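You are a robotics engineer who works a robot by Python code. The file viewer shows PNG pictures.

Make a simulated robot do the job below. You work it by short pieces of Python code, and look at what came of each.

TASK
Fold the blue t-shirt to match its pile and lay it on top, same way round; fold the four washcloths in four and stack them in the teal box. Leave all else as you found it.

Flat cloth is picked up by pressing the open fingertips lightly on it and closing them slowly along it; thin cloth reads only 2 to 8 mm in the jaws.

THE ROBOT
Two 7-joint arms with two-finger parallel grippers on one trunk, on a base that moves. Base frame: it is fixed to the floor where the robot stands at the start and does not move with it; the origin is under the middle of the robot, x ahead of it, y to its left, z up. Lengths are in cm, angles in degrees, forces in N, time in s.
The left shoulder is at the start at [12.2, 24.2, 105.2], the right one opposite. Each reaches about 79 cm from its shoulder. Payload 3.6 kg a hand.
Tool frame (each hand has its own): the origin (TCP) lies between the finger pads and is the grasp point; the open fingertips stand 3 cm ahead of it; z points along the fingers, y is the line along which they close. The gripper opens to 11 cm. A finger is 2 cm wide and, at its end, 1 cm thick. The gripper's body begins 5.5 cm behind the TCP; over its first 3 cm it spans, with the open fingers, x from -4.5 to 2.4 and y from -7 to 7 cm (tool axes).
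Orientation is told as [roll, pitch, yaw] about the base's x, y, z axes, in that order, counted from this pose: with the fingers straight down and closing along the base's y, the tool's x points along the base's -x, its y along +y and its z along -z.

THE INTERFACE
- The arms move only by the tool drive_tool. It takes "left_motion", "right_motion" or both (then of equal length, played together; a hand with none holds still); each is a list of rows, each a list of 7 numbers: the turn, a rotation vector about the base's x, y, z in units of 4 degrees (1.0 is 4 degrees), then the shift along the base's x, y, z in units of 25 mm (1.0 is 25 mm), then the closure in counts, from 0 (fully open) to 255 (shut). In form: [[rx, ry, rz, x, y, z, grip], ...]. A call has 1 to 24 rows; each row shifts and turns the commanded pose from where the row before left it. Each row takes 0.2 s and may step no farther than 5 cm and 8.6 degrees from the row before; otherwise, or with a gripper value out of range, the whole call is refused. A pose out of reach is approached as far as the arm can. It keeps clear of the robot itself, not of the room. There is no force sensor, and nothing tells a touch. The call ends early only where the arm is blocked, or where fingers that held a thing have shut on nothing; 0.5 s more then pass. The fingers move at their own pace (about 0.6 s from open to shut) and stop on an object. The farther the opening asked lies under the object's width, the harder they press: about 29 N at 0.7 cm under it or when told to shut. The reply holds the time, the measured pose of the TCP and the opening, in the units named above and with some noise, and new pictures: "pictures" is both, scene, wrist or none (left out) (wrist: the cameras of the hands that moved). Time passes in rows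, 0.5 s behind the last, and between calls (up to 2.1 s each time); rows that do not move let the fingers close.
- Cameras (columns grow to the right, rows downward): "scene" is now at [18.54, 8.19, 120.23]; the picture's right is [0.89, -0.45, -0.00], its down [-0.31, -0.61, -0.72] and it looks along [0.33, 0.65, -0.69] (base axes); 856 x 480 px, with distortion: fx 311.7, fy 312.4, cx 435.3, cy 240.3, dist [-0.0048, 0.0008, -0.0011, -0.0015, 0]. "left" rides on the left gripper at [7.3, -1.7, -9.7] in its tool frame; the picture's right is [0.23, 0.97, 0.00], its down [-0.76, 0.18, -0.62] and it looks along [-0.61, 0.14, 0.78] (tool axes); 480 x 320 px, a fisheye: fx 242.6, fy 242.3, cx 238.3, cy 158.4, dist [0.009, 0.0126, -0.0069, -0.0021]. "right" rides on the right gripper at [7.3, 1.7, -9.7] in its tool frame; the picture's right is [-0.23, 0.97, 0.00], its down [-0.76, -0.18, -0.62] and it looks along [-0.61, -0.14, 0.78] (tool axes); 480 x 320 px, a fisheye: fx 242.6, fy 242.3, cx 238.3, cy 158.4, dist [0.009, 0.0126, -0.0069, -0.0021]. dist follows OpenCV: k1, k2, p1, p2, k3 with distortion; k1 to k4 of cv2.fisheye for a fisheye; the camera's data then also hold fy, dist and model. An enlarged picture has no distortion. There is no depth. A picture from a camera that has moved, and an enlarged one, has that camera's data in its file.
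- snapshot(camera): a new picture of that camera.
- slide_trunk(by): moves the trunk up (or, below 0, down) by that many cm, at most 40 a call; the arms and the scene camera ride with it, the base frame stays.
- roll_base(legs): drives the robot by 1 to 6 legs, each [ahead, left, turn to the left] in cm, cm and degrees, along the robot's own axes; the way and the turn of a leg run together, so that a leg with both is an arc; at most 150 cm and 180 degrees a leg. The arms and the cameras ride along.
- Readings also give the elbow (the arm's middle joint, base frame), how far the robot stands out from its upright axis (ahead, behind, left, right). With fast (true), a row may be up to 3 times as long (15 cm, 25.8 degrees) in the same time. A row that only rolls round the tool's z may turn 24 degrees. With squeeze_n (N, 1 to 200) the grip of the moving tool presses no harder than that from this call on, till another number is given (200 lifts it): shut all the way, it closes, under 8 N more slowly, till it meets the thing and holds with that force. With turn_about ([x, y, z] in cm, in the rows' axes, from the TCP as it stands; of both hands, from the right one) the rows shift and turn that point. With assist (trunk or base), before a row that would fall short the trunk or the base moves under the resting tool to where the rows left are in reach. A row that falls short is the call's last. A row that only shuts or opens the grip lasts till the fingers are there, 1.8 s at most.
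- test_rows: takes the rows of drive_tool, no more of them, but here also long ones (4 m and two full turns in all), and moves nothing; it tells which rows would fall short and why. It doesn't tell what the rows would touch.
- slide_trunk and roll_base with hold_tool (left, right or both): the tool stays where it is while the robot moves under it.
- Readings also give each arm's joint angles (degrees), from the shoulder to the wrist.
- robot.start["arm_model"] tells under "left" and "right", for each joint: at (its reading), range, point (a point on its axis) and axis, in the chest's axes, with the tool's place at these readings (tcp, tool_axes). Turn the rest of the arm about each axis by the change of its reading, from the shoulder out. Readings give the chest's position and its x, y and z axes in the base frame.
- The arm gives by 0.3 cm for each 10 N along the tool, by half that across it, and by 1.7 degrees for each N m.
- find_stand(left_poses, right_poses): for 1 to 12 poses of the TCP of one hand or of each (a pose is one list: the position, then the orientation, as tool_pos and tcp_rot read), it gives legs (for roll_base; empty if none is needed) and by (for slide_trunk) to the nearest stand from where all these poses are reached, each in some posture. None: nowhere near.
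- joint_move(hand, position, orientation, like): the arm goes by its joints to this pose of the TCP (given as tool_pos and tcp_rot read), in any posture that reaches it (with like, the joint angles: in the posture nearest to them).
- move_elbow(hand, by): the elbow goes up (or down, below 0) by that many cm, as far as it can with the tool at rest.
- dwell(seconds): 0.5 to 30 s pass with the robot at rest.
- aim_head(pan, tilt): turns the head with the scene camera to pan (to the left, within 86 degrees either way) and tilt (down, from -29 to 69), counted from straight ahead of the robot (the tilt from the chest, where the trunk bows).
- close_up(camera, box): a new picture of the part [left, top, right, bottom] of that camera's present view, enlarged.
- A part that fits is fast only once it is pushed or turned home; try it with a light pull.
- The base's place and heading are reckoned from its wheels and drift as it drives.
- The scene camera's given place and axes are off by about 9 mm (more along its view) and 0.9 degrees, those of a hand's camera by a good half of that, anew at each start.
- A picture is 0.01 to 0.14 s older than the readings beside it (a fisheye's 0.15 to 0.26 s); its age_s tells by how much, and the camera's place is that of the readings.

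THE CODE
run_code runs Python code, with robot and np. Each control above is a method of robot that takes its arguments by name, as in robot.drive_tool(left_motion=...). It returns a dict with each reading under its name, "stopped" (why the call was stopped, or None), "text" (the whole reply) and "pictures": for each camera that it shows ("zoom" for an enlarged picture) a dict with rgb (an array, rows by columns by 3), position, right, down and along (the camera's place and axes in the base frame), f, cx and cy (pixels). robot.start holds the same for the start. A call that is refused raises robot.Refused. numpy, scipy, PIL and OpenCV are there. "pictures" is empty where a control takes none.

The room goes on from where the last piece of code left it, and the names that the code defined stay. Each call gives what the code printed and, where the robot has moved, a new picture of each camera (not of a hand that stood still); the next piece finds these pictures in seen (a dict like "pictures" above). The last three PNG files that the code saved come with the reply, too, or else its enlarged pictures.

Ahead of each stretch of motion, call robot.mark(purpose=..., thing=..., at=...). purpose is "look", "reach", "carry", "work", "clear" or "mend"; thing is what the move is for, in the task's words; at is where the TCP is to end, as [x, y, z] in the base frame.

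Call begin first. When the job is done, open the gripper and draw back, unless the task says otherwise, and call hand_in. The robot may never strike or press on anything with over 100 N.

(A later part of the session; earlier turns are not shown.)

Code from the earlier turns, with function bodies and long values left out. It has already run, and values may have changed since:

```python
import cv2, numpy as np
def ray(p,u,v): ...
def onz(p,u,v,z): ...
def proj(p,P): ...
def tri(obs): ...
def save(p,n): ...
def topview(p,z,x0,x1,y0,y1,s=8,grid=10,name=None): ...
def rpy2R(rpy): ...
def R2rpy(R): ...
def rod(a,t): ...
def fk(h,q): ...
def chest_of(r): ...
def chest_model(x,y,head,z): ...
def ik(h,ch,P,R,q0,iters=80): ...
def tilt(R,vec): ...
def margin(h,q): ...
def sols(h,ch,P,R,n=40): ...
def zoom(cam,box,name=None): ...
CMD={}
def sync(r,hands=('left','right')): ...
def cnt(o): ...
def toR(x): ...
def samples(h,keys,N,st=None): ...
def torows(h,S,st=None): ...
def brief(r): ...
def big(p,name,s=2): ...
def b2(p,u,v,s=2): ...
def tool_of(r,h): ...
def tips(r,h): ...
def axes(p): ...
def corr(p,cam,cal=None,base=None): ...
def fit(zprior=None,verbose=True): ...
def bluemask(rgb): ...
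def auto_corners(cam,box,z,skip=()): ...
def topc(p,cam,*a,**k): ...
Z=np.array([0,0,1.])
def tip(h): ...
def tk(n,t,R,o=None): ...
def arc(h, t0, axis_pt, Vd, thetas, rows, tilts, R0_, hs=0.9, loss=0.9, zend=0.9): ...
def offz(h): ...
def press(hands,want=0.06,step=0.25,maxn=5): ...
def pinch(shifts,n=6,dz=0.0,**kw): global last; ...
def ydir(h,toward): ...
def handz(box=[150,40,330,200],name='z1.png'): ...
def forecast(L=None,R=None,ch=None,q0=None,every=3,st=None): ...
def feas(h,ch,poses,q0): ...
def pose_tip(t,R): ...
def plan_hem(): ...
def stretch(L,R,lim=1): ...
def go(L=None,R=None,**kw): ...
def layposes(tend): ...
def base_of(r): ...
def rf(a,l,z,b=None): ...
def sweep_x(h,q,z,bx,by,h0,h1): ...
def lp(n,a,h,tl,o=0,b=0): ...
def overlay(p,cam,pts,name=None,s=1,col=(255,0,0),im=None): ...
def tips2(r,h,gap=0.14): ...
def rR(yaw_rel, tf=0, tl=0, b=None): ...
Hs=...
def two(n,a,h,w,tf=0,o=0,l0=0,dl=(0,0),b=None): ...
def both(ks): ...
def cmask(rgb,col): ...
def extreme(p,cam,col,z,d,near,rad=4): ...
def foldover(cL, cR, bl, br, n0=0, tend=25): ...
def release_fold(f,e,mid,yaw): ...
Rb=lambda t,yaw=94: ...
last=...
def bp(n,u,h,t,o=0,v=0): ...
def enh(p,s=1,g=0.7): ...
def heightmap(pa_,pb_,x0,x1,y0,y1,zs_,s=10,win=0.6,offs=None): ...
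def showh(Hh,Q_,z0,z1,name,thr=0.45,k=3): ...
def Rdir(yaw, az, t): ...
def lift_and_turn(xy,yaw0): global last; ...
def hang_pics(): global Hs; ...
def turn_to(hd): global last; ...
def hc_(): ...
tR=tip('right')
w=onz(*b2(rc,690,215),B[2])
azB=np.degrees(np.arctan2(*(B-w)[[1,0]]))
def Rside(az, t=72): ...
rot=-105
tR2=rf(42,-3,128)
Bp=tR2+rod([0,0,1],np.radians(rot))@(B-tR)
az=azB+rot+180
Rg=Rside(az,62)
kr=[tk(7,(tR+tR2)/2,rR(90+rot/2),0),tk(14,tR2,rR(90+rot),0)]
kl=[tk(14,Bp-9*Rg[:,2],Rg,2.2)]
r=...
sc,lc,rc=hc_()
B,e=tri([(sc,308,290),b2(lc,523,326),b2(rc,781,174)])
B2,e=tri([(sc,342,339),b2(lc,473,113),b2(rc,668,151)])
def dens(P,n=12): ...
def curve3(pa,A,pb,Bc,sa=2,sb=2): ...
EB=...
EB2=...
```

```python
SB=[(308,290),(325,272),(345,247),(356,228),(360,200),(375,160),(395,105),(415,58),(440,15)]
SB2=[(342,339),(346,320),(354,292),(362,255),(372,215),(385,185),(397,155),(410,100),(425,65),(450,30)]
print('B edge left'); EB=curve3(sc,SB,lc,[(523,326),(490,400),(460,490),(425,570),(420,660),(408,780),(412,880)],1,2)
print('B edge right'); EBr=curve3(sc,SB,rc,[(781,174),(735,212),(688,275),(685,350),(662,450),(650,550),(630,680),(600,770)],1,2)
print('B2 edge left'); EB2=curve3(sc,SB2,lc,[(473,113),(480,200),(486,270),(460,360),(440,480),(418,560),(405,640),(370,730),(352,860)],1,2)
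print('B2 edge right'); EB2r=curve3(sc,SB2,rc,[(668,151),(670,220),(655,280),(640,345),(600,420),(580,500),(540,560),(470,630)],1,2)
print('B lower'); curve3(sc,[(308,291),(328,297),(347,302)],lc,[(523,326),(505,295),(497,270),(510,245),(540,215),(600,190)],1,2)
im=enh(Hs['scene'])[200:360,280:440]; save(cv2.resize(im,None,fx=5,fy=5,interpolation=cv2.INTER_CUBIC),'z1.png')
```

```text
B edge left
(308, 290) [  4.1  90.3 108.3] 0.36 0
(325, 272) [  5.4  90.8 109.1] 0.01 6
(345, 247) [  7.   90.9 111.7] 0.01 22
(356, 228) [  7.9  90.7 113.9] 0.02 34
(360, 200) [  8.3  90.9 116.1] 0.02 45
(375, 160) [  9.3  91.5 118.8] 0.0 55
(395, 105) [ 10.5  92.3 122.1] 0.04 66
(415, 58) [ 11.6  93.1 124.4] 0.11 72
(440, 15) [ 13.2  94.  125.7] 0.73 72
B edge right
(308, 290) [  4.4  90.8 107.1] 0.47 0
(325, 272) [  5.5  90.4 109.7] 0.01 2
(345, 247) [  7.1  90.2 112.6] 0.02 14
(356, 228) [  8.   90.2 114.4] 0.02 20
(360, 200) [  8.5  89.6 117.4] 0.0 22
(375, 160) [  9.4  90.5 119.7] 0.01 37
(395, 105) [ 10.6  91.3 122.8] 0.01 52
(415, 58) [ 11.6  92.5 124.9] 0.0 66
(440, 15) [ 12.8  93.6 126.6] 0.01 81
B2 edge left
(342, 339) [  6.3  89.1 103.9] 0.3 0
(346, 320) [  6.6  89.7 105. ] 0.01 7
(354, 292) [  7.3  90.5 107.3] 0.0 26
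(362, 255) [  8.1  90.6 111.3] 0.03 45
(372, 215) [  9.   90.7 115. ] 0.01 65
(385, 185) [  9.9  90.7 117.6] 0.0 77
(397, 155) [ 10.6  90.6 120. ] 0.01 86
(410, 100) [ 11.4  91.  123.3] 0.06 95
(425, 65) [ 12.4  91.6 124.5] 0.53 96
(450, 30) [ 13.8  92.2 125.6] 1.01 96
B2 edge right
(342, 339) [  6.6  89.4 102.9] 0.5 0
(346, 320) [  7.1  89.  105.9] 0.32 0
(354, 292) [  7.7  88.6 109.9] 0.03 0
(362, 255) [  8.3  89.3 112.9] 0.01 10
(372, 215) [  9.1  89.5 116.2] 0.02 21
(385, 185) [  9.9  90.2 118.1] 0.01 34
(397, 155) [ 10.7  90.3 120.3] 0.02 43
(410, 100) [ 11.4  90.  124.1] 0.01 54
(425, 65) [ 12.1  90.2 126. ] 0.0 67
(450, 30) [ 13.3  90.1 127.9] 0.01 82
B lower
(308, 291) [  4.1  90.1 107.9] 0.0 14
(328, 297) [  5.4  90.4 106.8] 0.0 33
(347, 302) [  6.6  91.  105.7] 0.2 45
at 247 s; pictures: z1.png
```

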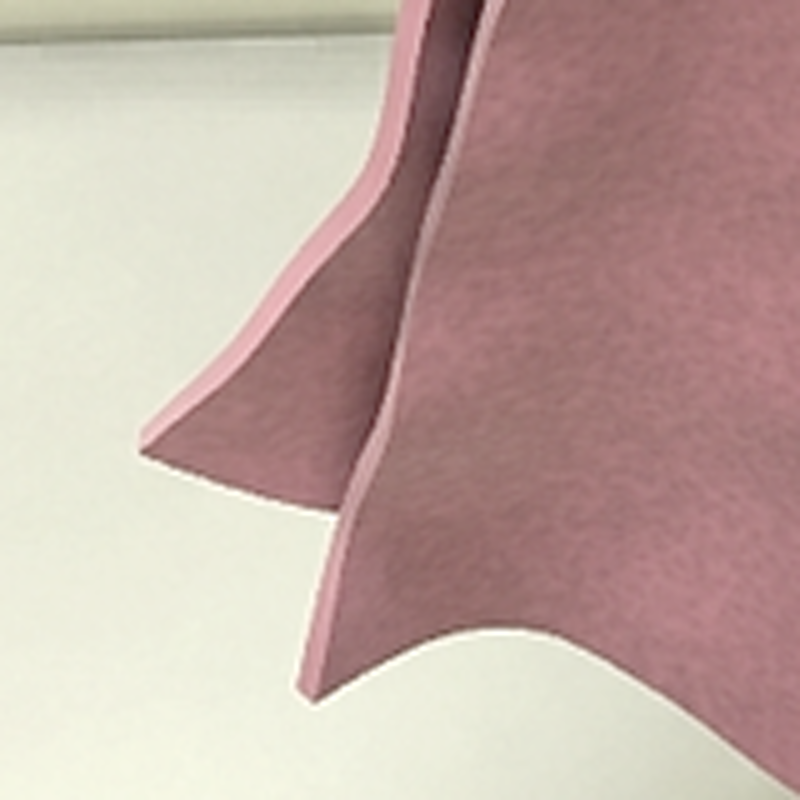

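```python
B=np.array([4.4,90.45,108.2]); Rg=Rside(8,62); d=Rg[:,2]; n=np.cross(d,np.cross(Z,d)); n/=np.linalg.norm(n)
T=B+1.9*d+0.9*n; print(T,n)
kl=[tk(3,T-4.6*d,Rg,2.2),tk(7,T,Rg,2.2)]
r=go(kl,None,test=True)
if 'every row is in reach' in r['text']:
    robot.mark(purpose='reach',thing='pink washcloth (second corner)',at=[float(v) for v in T-3*d])
    r=go(kl,None)
    Hs=dict(scene=zoom('scene',[350,190,470,290]),left=zoom('left',[140,30,330,230]),right=zoom('right',[220,0,340,100]))
    save(enh(Hs['scene']),'z1.png'); save(enh(Hs['left'],2),'z2.png'); save(enh(Hs['right'],2),'z3.png')
```

```text
[  6.48  90.74 108.1 ] [0.46 0.07 0.88]
left max step 2.62 max turn 2.1
every row is in reach
t 250.1 stopped None
  left [3.92, 90.31, 109.54] [-0.5, -62.2, 8.6] open 2.28 off [ 0.06 -0.06  0.03] 0.3 q [50, 50, -59, 116, 112, -51, -27] elb [-35, 69, 116]
  right [13.93, 91.78, 131.13] [-0.1, -0.1, 77.0] open 0.26 off [-0.02  0.02  0.13] 0.2 q [136, 13, -110, 88, 164, -103, 112] elb [40, 78, 151]
at 250 s; pictures: scene, left, z1.png, z2.png, z3.png
```

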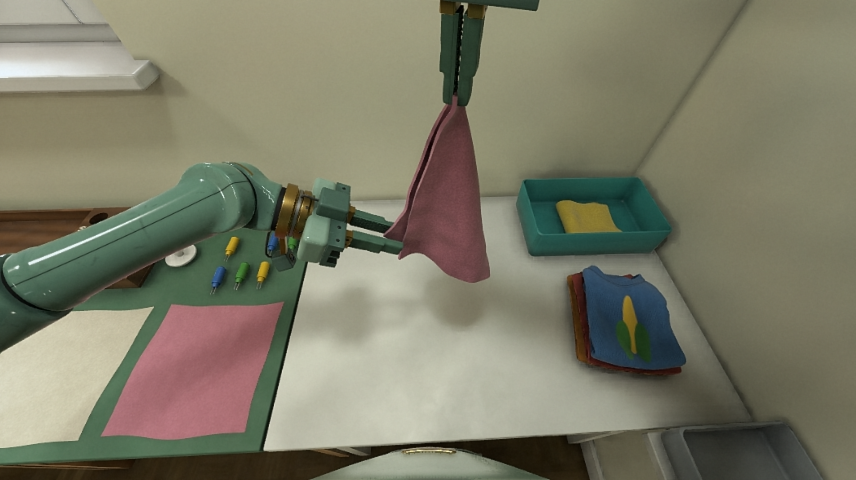

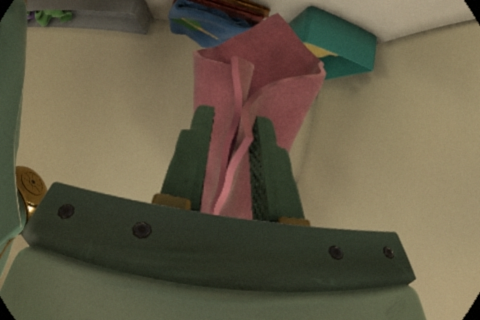

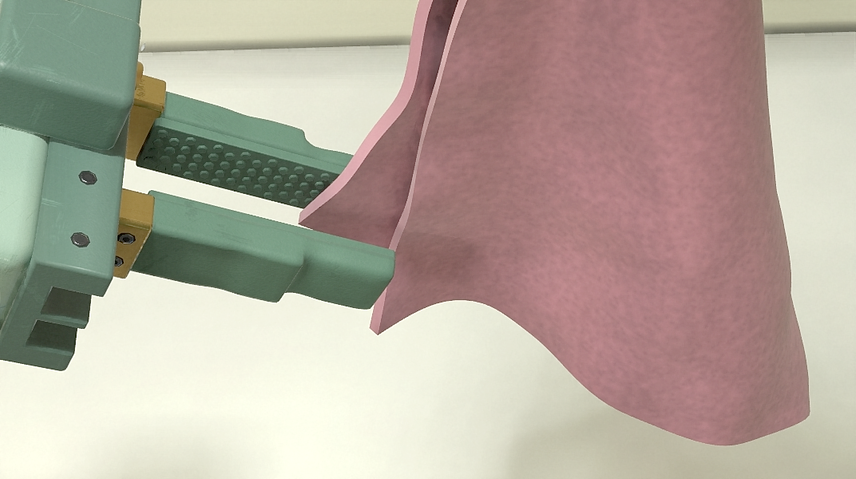

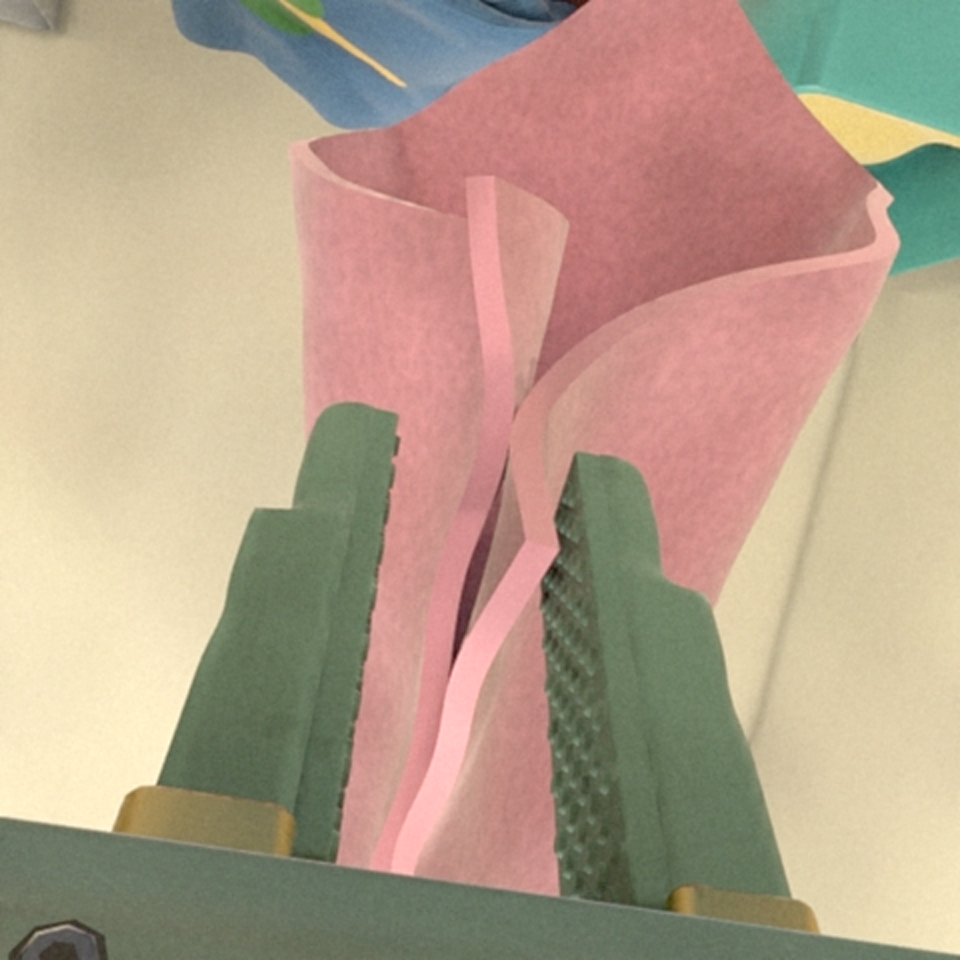

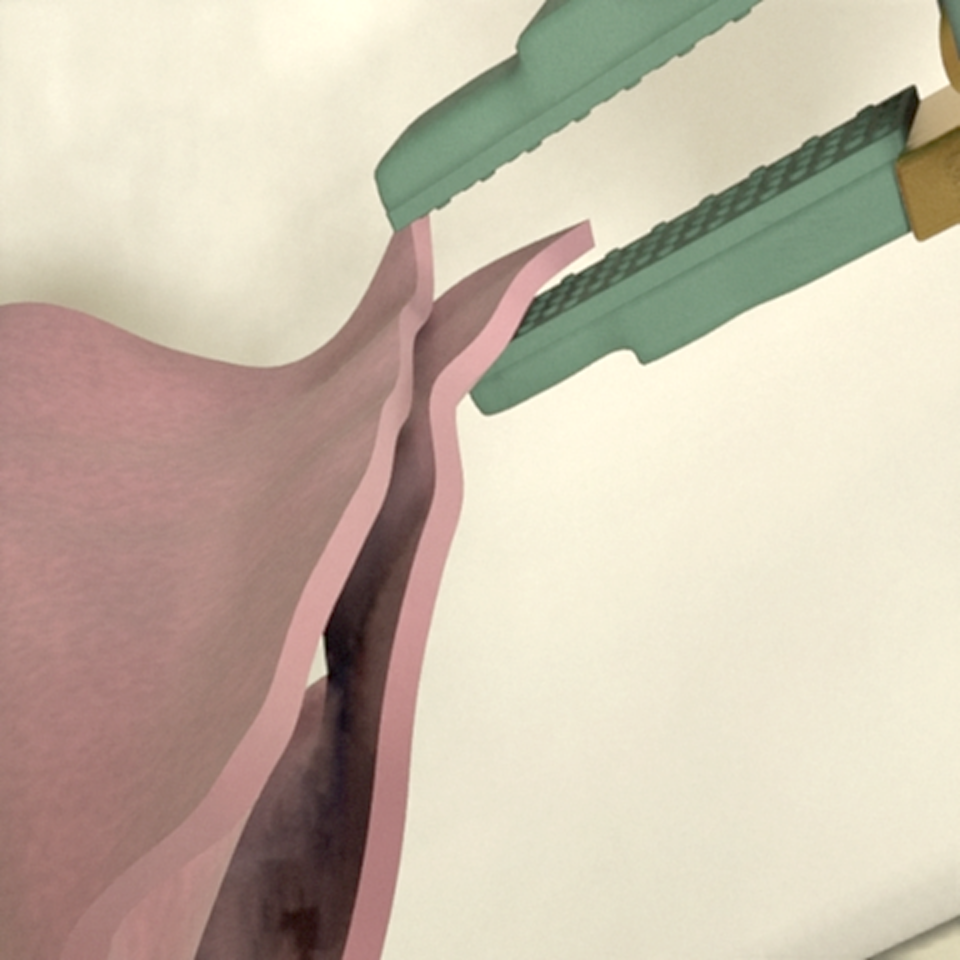

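```python
robot.mark(purpose='reach',thing='pink washcloth (second corner)',at=[3.6,90.3,109.4])
r=pinch({'left':[-0.3,0.0,-0.1]},n=3)
Hs=dict(scene=zoom('scene',[350,190,470,290]),left=zoom('left',[140,30,330,230]),right=zoom('right',[220,0,340,100]))
save(enh(Hs['scene']),'z1.png'); save(enh(Hs['left'],2),'z2.png'); save(enh(Hs['right'],2),'z3.png')
```

```text
t 251.1 stopped None
  left [3.55, 90.32, 109.39] [-0.4, -62.1, 8.5] open 0.29 off [-0.01 -0.05 -0.02] 0.3 q [49, 50, -59, 116, 113, -51, -28] elb [-35, 69, 116]
  right [13.93, 91.77, 131.13] [-0.1, -0.1, 77.0] open 0.26 off [-0.02  0.01  0.13] 0.2 q [136, 13, -110, 88, 164, -103, 112] elb [40, 78, 151]
at 251 s; pictures: scene, left, z1.png, z2.png, z3.png
```

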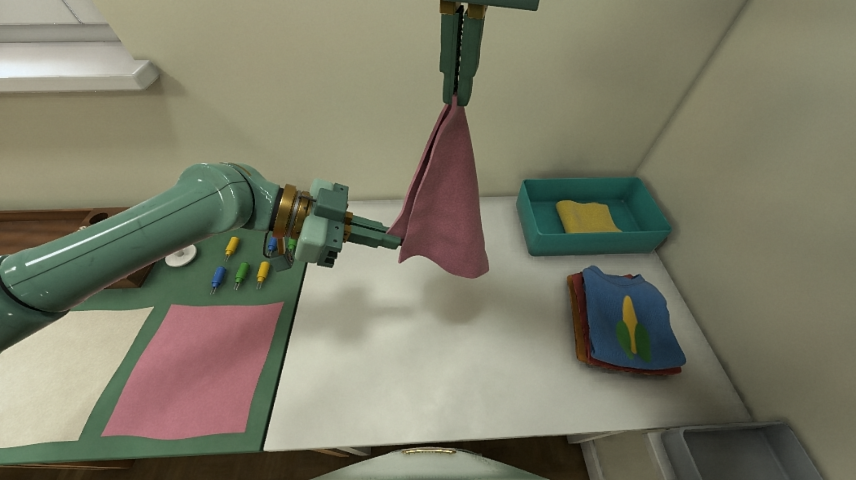

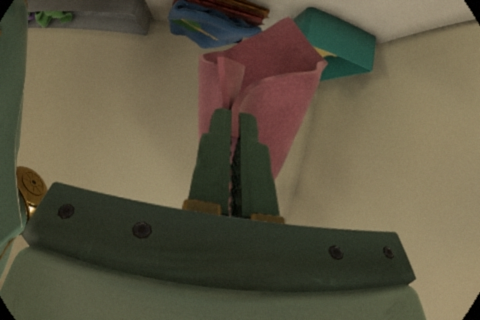

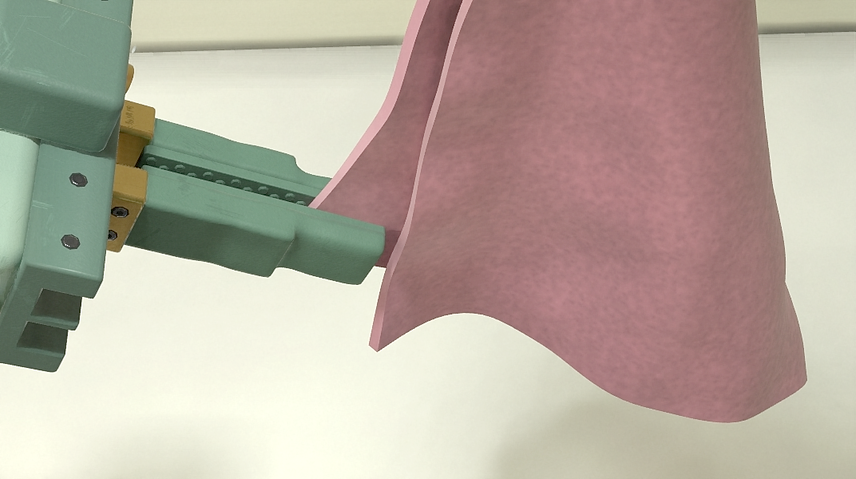

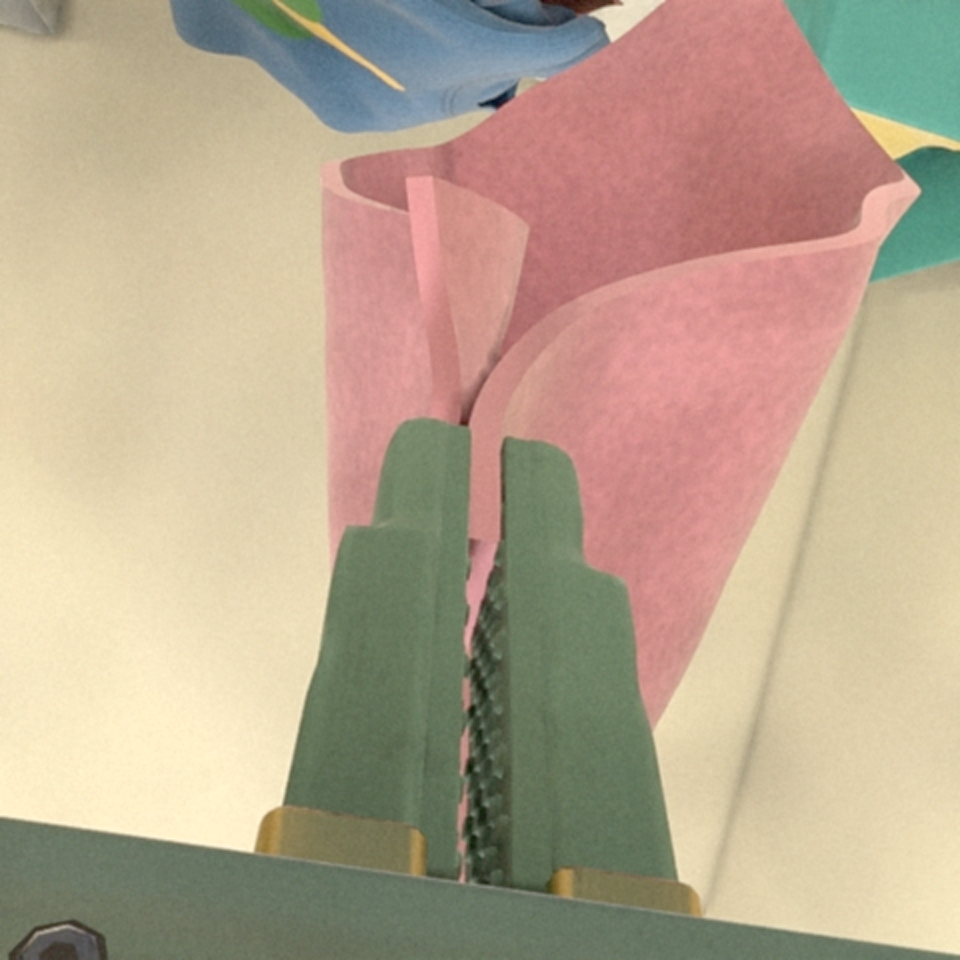

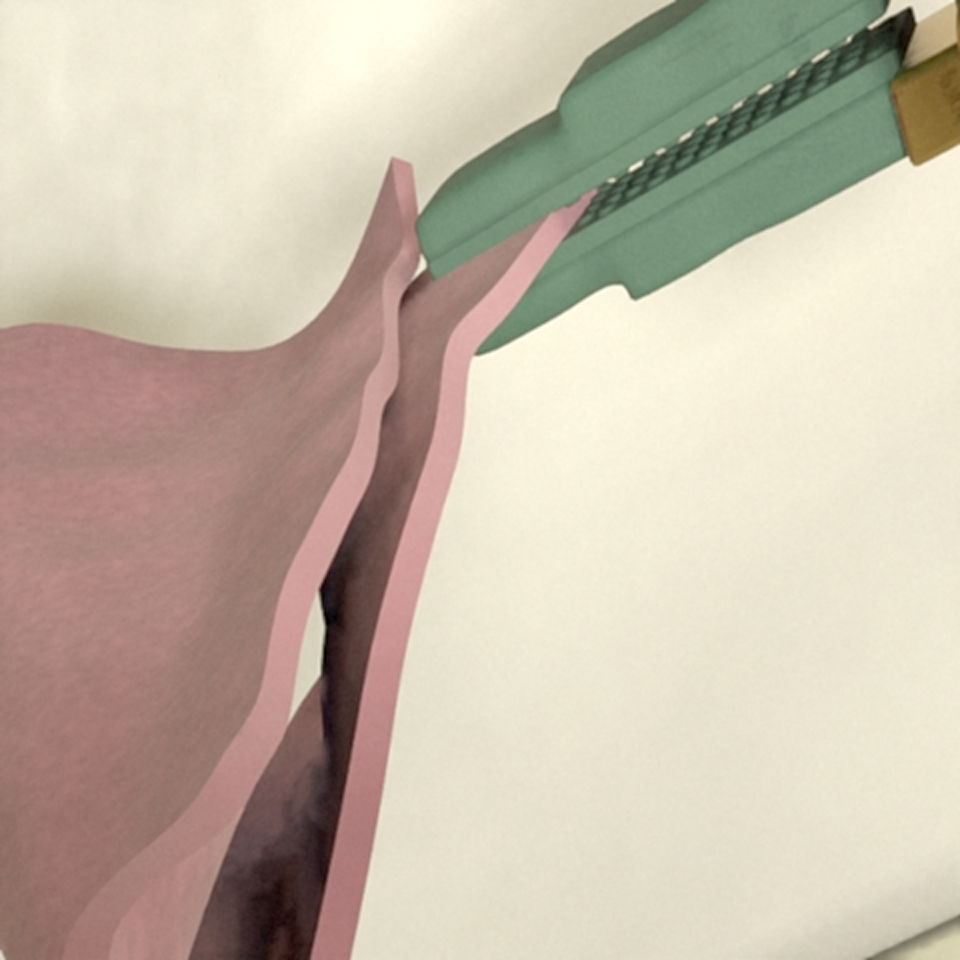

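```python
kl=[tk(8,rf(42,5.5,108),rR(-90,0,-36),0),tk(16,rf(48,11,110),rR(-90),0)]
kr=[tk(8,rf(44,-7.0,120),rR(45),0),tk(16,rf(48,-11,110),rR(90),0)]
q=forecast(kl,kr,every=4); r=go(kl,kr,test=True)
if 'every row is in reach' in r['text']:
    robot.mark(purpose='work',thing='pink washcloth (spread by two corners)',at=[float(v) for v in rf(48,11,113)])
    r=go(kl,kr)
    Hs=dict(scene=zoom('scene',[320,150,560,380]),left=zoom('left',[140,30,330,230]),right=zoom('right',[140,30,330,230]))
    save(enh(Hs['scene']),'z1.png'); save(enh(Hs['left'],2),'z2.png'); save(enh(Hs['right'],2),'z3.png')
```

```text
left 4 [ 59  48 -64 115 111 -62 -16] err 0.0 elbow [-34.  72. 118.]
left 8 [ 72  42 -71 112 114 -78  -4] err 0.0 elbow [-32.  76. 122.]
left 12 [ 86  34 -81 102 121 -98   7] err 0.0 elbow [-28.  80. 127.]
left 16 [  95   27  -89   92  128 -112   12] err 0.0 elbow [-25.  82. 131.]
left elbow max x -24.6 min z 116.5
right 4 [ 126   18 -102   91  155 -107   92] err 0.0 elbow [ 42.  81. 146.]
right 8 [ 114   23  -95   96  145 -112   63] err 0.0 elbow [ 45.  83. 140.]
right 12 [ 100   27  -89   96  134 -114   36] err 0.0 elbow [ 47.  84. 134.]
right 16 [  92   28  -85   93  128 -116   14] err 0.0 elbow [ 47.  84. 130.]
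right elbow max x 47.2 min z 129.7
left max step 1.27 max turn 4.9
right max step 1.8 max turn 8.2
every row is in reach
t 256.4 stopped None
  left [-0.21, 97.36, 113.06] [-0.1, 0.1, 2.0] open 0.29 off [-0.05  0.04  0.06] 0.2 q [95, 27, -89, 92, 128, -112, 12] elb [-25, 82, 131]
  right [21.77, 98.01, 113.05] [0.0, 0.3, -178.5] open 0.26 off [-0.06 -0.    0.05] 0.4 q [93, 28, -87, 93, 128, -114, 14] elb [47, 84, 130]
at 256 s; pictures: scene, right, left, z1.png, z2.png, z3.png
```

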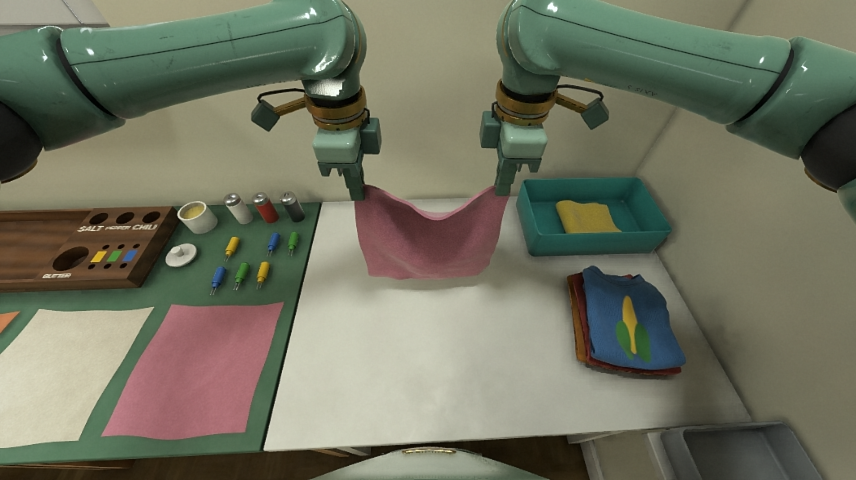

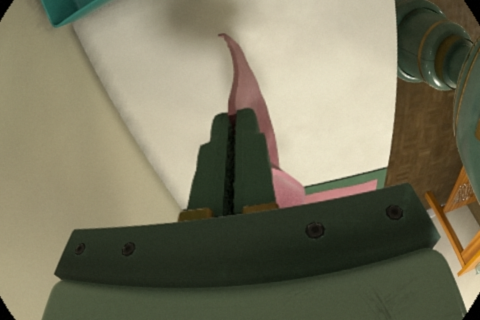

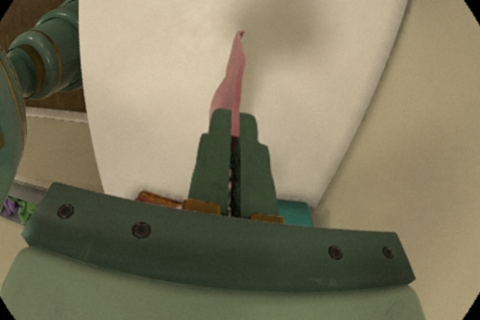

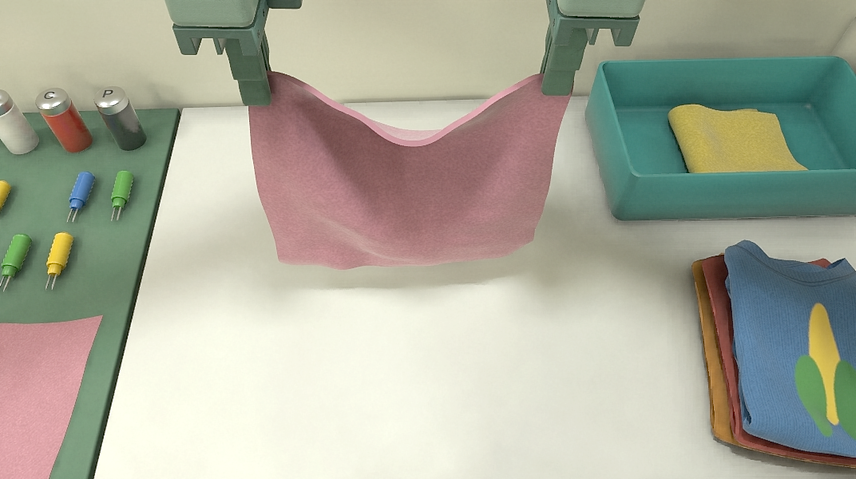

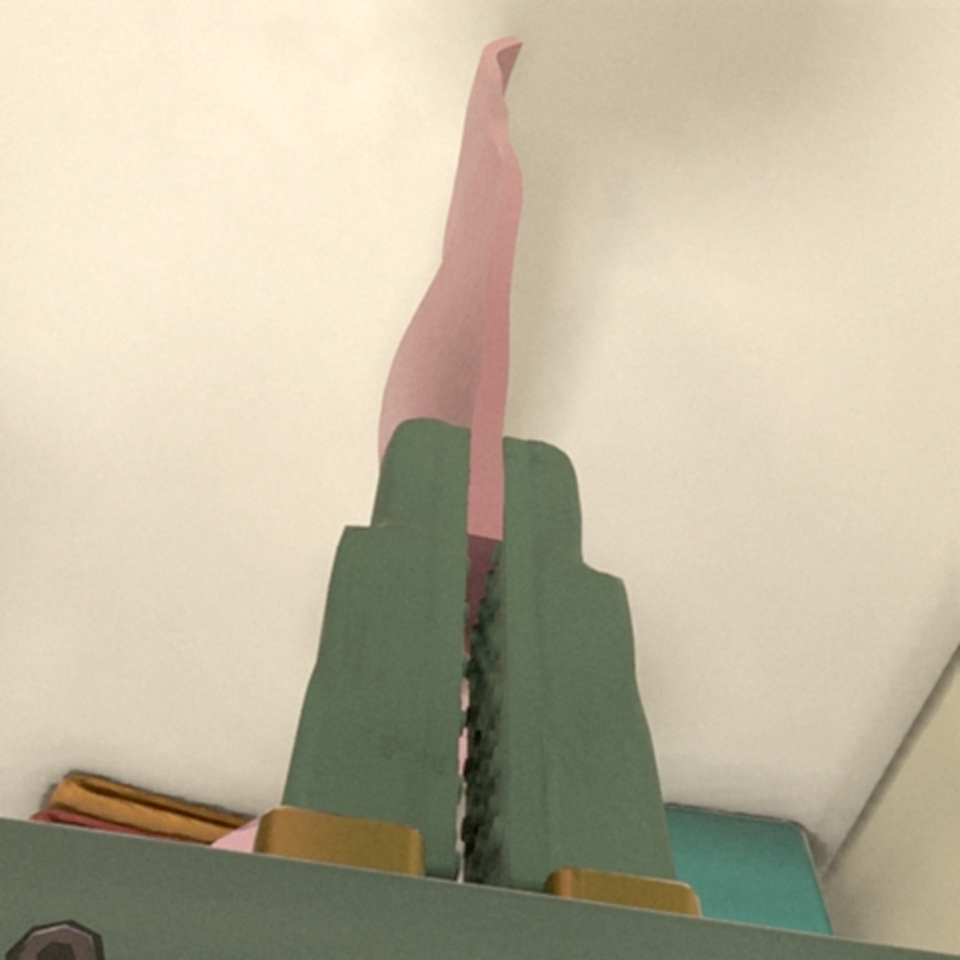

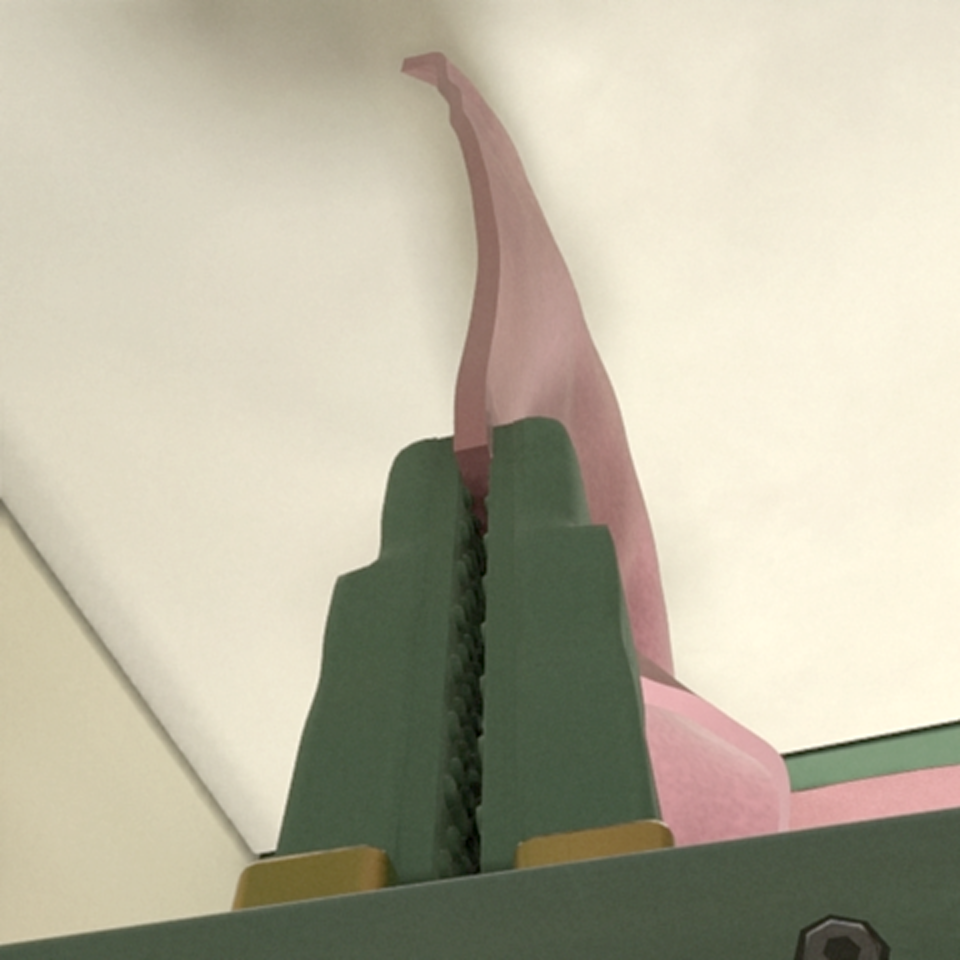

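```python
def intool(h,X):
    R=rpy2R(last[h+'_tcp_rot']); return R.T@(np.array(X)-np.array(last[h+'_tool_pos']))
def onx(h,p,u,v,x):
    o,d=ray(p,u,v); R=rpy2R(last[h+'_tcp_rot']); ot=intool(h,o); dt=R.T@d
    return ot+dt*(x-ot[0])/dt[0]
sc,lc,rc=hc_()
for x in (1.0,1.3): print(onx('left',*b2(lc,485,540),x), onx('right',*b2(rc,472,447),x))
print('tips',onx('left',*b2(lc,487,430),1.0), onx('right',*b2(rc,472,432),1.0))
print('bottom',tri([(sc,278,262),b2(lc,520,42)]),tri([(sc,535,240),b2(rc,403,65)]))
w=24.9
kl,kr=both([two(4,48,28.5,w),two(6,45.5,25.3,w),two(9,39.5,20,w),two(12,33,15,w),two(15,28.5,11.5,w)])
q=forecast(kl,kr,every=15); r=go(kl,kr,test=True)
if 'every row is in reach' in r['text']:
    robot.mark(purpose='work',thing='pink washcloth (lay it out on the table)',at=[float(v) for v in rf(28.5,w/2,94.8)])
    r=go(kl,kr)
    a=zoom('left',[240,20,440,220]); b=zoom('right',[40,20,240,220]); s=zoom('scene',[300,230,580,440])
    save(enh(s),'z1.png'); save(enh(a,2),'z2.png'); save(enh(b,2),'z3.png')
```

```text
[ 1.   -0.02  0.27] [ 1.   -0.08  2.49]
[ 1.3  -0.07 -0.21] [1.3  0.02 1.95]
tips [ 1.   -0.04  3.01] [ 1.   -0.09  2.9 ]
bottom (array([-2.85, 97.49, 85.08]), [0.22, 0.22]) (array([ 23.7 , 100.68,  86.03]), [0.59, 0.59])
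left 15 [  71   37 -102  128   89  -98   35] err 0.0 elbow [-29.  77. 119.]
left elbow max x -24.8 min z 119.4
right 15 [  67   38  -99  128   89 -101   35] err 0.0 elbow [ 52.  79. 118.]
right elbow max x 52.4 min z 118.1
left max step 2.85 max turn 0.0
right max step 2.85 max turn 0.0
every row is in reach
t 261.9 stopped None
  left [-0.9, 77.66, 94.84] [-0.1, -0.2, 1.9] open 0.29 off [ 0.11 -0.12  0.04] 0.2 q [71, 37, -103, 128, 89, -97, 35] elb [-29, 77, 120]
  right [23.78, 78.54, 94.43] [0.0, 0.0, -178.4] open 0.26 off [-0.1  -0.03  0.03] 0.2 q [68, 38, -100, 128, 89, -100, 35] elb [52, 79, 118]
at 262 s; pictures: scene, right, left, z1.png, z2.png, z3.png
```

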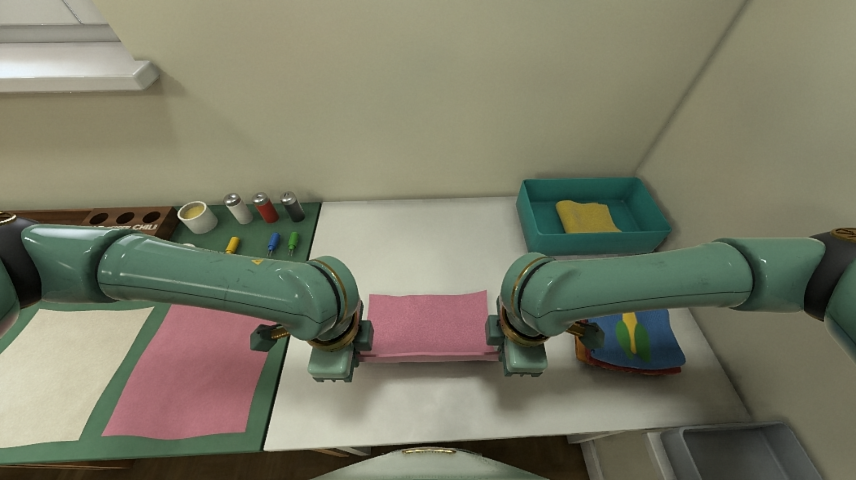

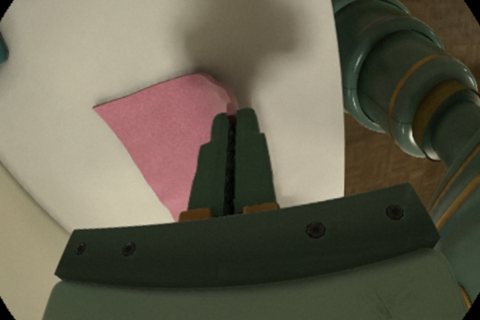

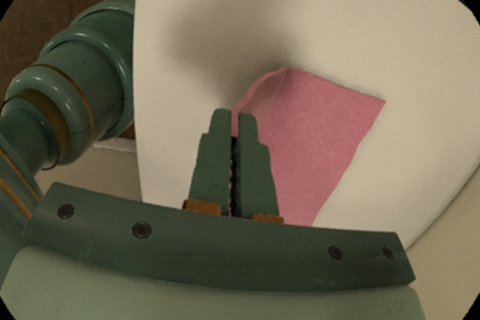

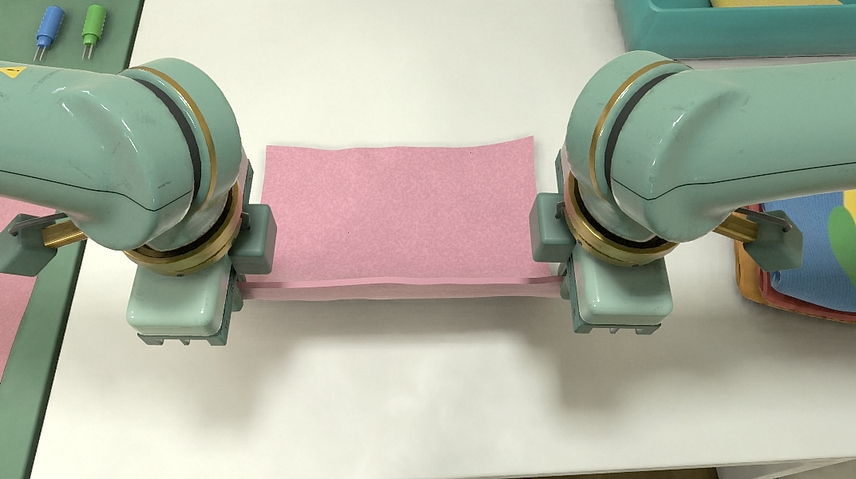

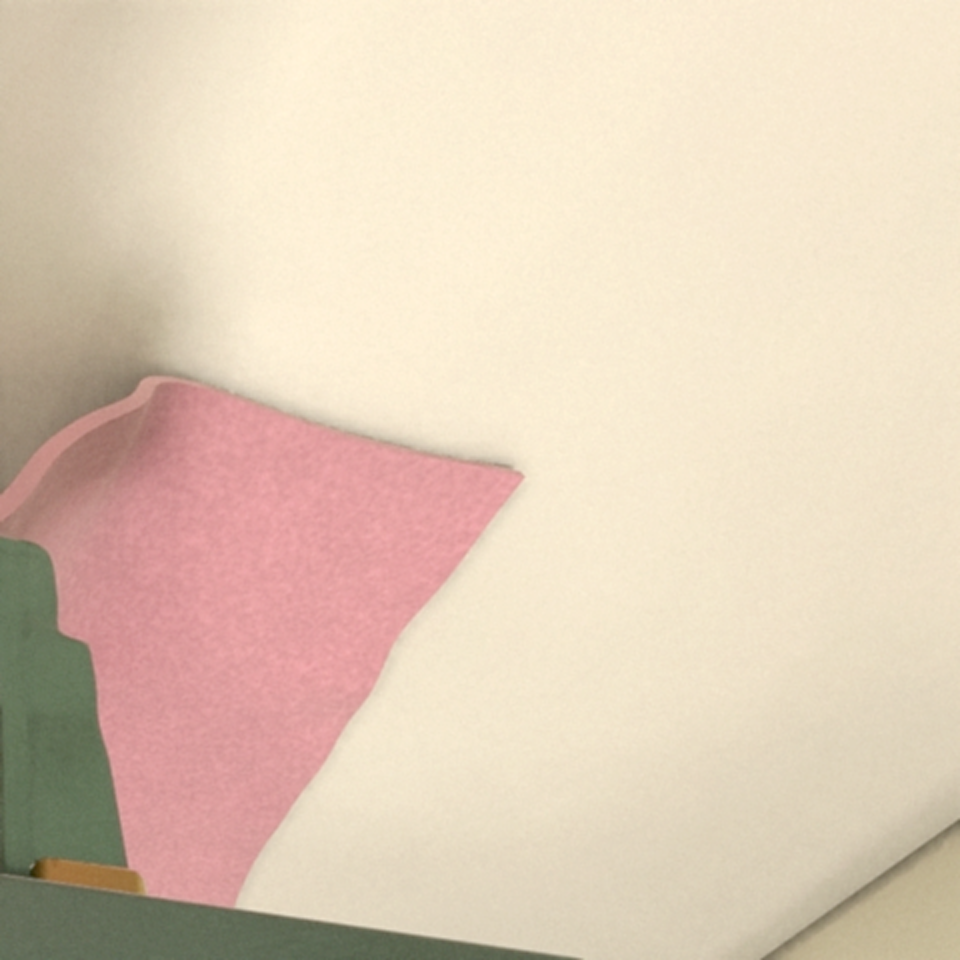

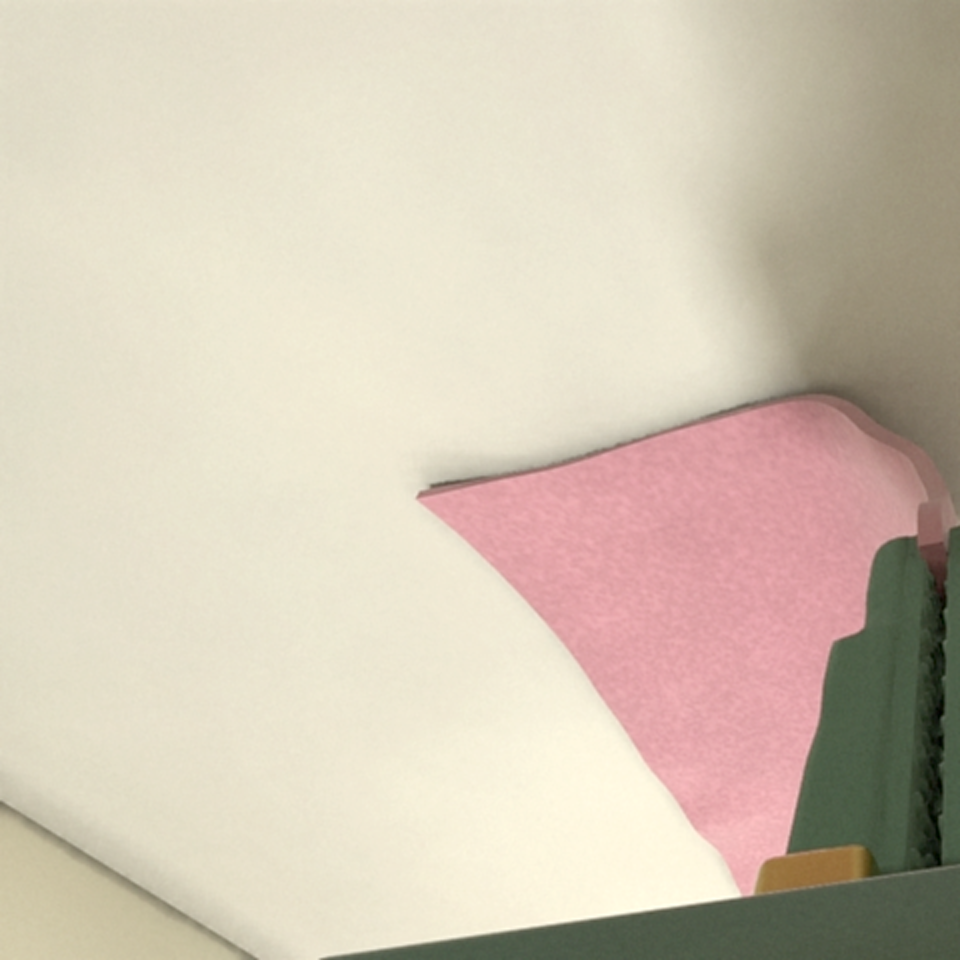

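```python
F_=rf(1,0,0)-rf(0,0,0); L_=rf(0,1,0)-rf(0,0,0)
cL=onz(*b2(corr(a,'left'),523,477),80.6); cR=onz(*b2(corr(b,'right'),417,497),80.2); print(cL,cR,np.linalg.norm(cL-cR))
s_=corr(s,'scene'); print(onz(s_,266,146,80.35),onz(s_,533,136,80.35),onz(s_,330,149,80.35),onz(s_,400,146,80.35),onz(s_,470,147,80.35))
print('left edge',[np.round(onz(*b2(corr(a,'left'),u,v),80.6),1) for u,v in [(440,456),(330,428),(200,388),(400,635),(320,765),(240,895)]])
print('right edge',[np.round(onz(*b2(corr(b,'right'),u,v),80.2),1) for u,v in [(520,478),(650,440),(790,402),(500,575),(600,698),(720,855)]])
bb=zoom('right',[200,85,270,155]); aa=zoom('left',[200,85,270,155]); save(enh(bb),'z1.png'); save(enh(aa),'z2.png')
```

```text
[-2.74 95.14 80.6 ] [23.61 97.25 80.2 ] 26.4377254494808
[-3.3  95.34 80.35] [23.57 97.22 80.35] [ 3.15 95.19 80.35] [10.14 95.72 80.35] [17.16 95.81 80.35]
left edge [array([-2.7, 92.1, 80.6]), array([-2.6, 88.3, 80.6]), array([-2.7, 83.9, 80.6]), array([ 3.7, 94.8, 80.6]), array([10.6, 95.3, 80.6]), array([19.7, 95.9, 80.6])]
right edge [array([23.5, 93.4, 80.2]), array([23.8, 88.6, 80.2]), array([24. , 83.8, 80.2]), array([20.2, 96.3, 80.2]), array([14. , 95.8, 80.2]), array([ 3.2, 95.2, 80.2])]
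at 263 s; pictures: z1.png, z2.png
```

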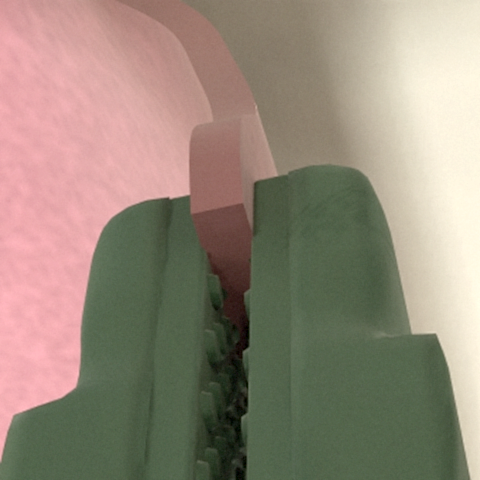

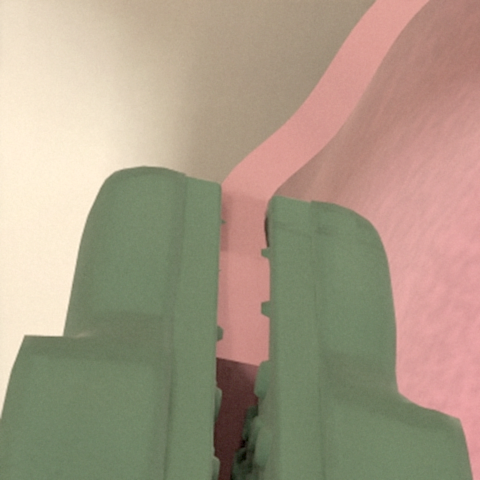

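```python
cR2=np.array([23.6,96.7,80.2]); cL2=np.array([-2.75,95.1,80.6])
kl,kr,fF,fE=foldover(cL2,cR2,(0.8,2.3),(1.1,1.4))
q=forecast(kl,kr,every=15); r=go(kl,kr,test=True)
if 'every row is in reach' in r['text']:
    robot.mark(purpose='work',thing='pink washcloth (first fold)',at=[float(v) for v in kl[-1][1]])
    r=go(kl,kr)
    a=zoom('left',[160,30,340,210]); b=zoom('right',[140,30,320,210]); s=zoom('scene',[320,240,540,400])
    save(enh(s),'z1.png'); save(enh(a,2),'z2.png'); save(enh(b,2),'z3.png')
```

```text
left 11 [  64   10  -93   46  121 -101  -22] err 0.0 elbow [-16.  80. 115.]
left elbow max x -15.8 min z 114.9
right 11 [  63    4  -89   33  119 -104  -29] err 0.0 elbow [ 34.  82. 115.]
right elbow max x 52.2 min z 114.6
left max step 2.89 max turn 3.3
right max step 2.89 max turn 3.3
every row is in reach
t 265.3 stopped None
  left [-1.85, 94.06, 84.59] [-24.9, -0.1, 3.3] open 0.29 off [ 0.04 -0.06  0.07] 0.2 q [64, 11, -92, 47, 121, -101, -21] elb [-16, 80, 115]
  right [22.44, 96.48, 84.12] [24.8, 0.0, -176.5] open 0.26 off [-0.07 -0.02  0.  ] 0.2 q [63, 4, -88, 34, 117, -105, -28] elb [35, 82, 114]
at 265 s; pictures: scene, right, left, z1.png, z2.png, z3.png
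```

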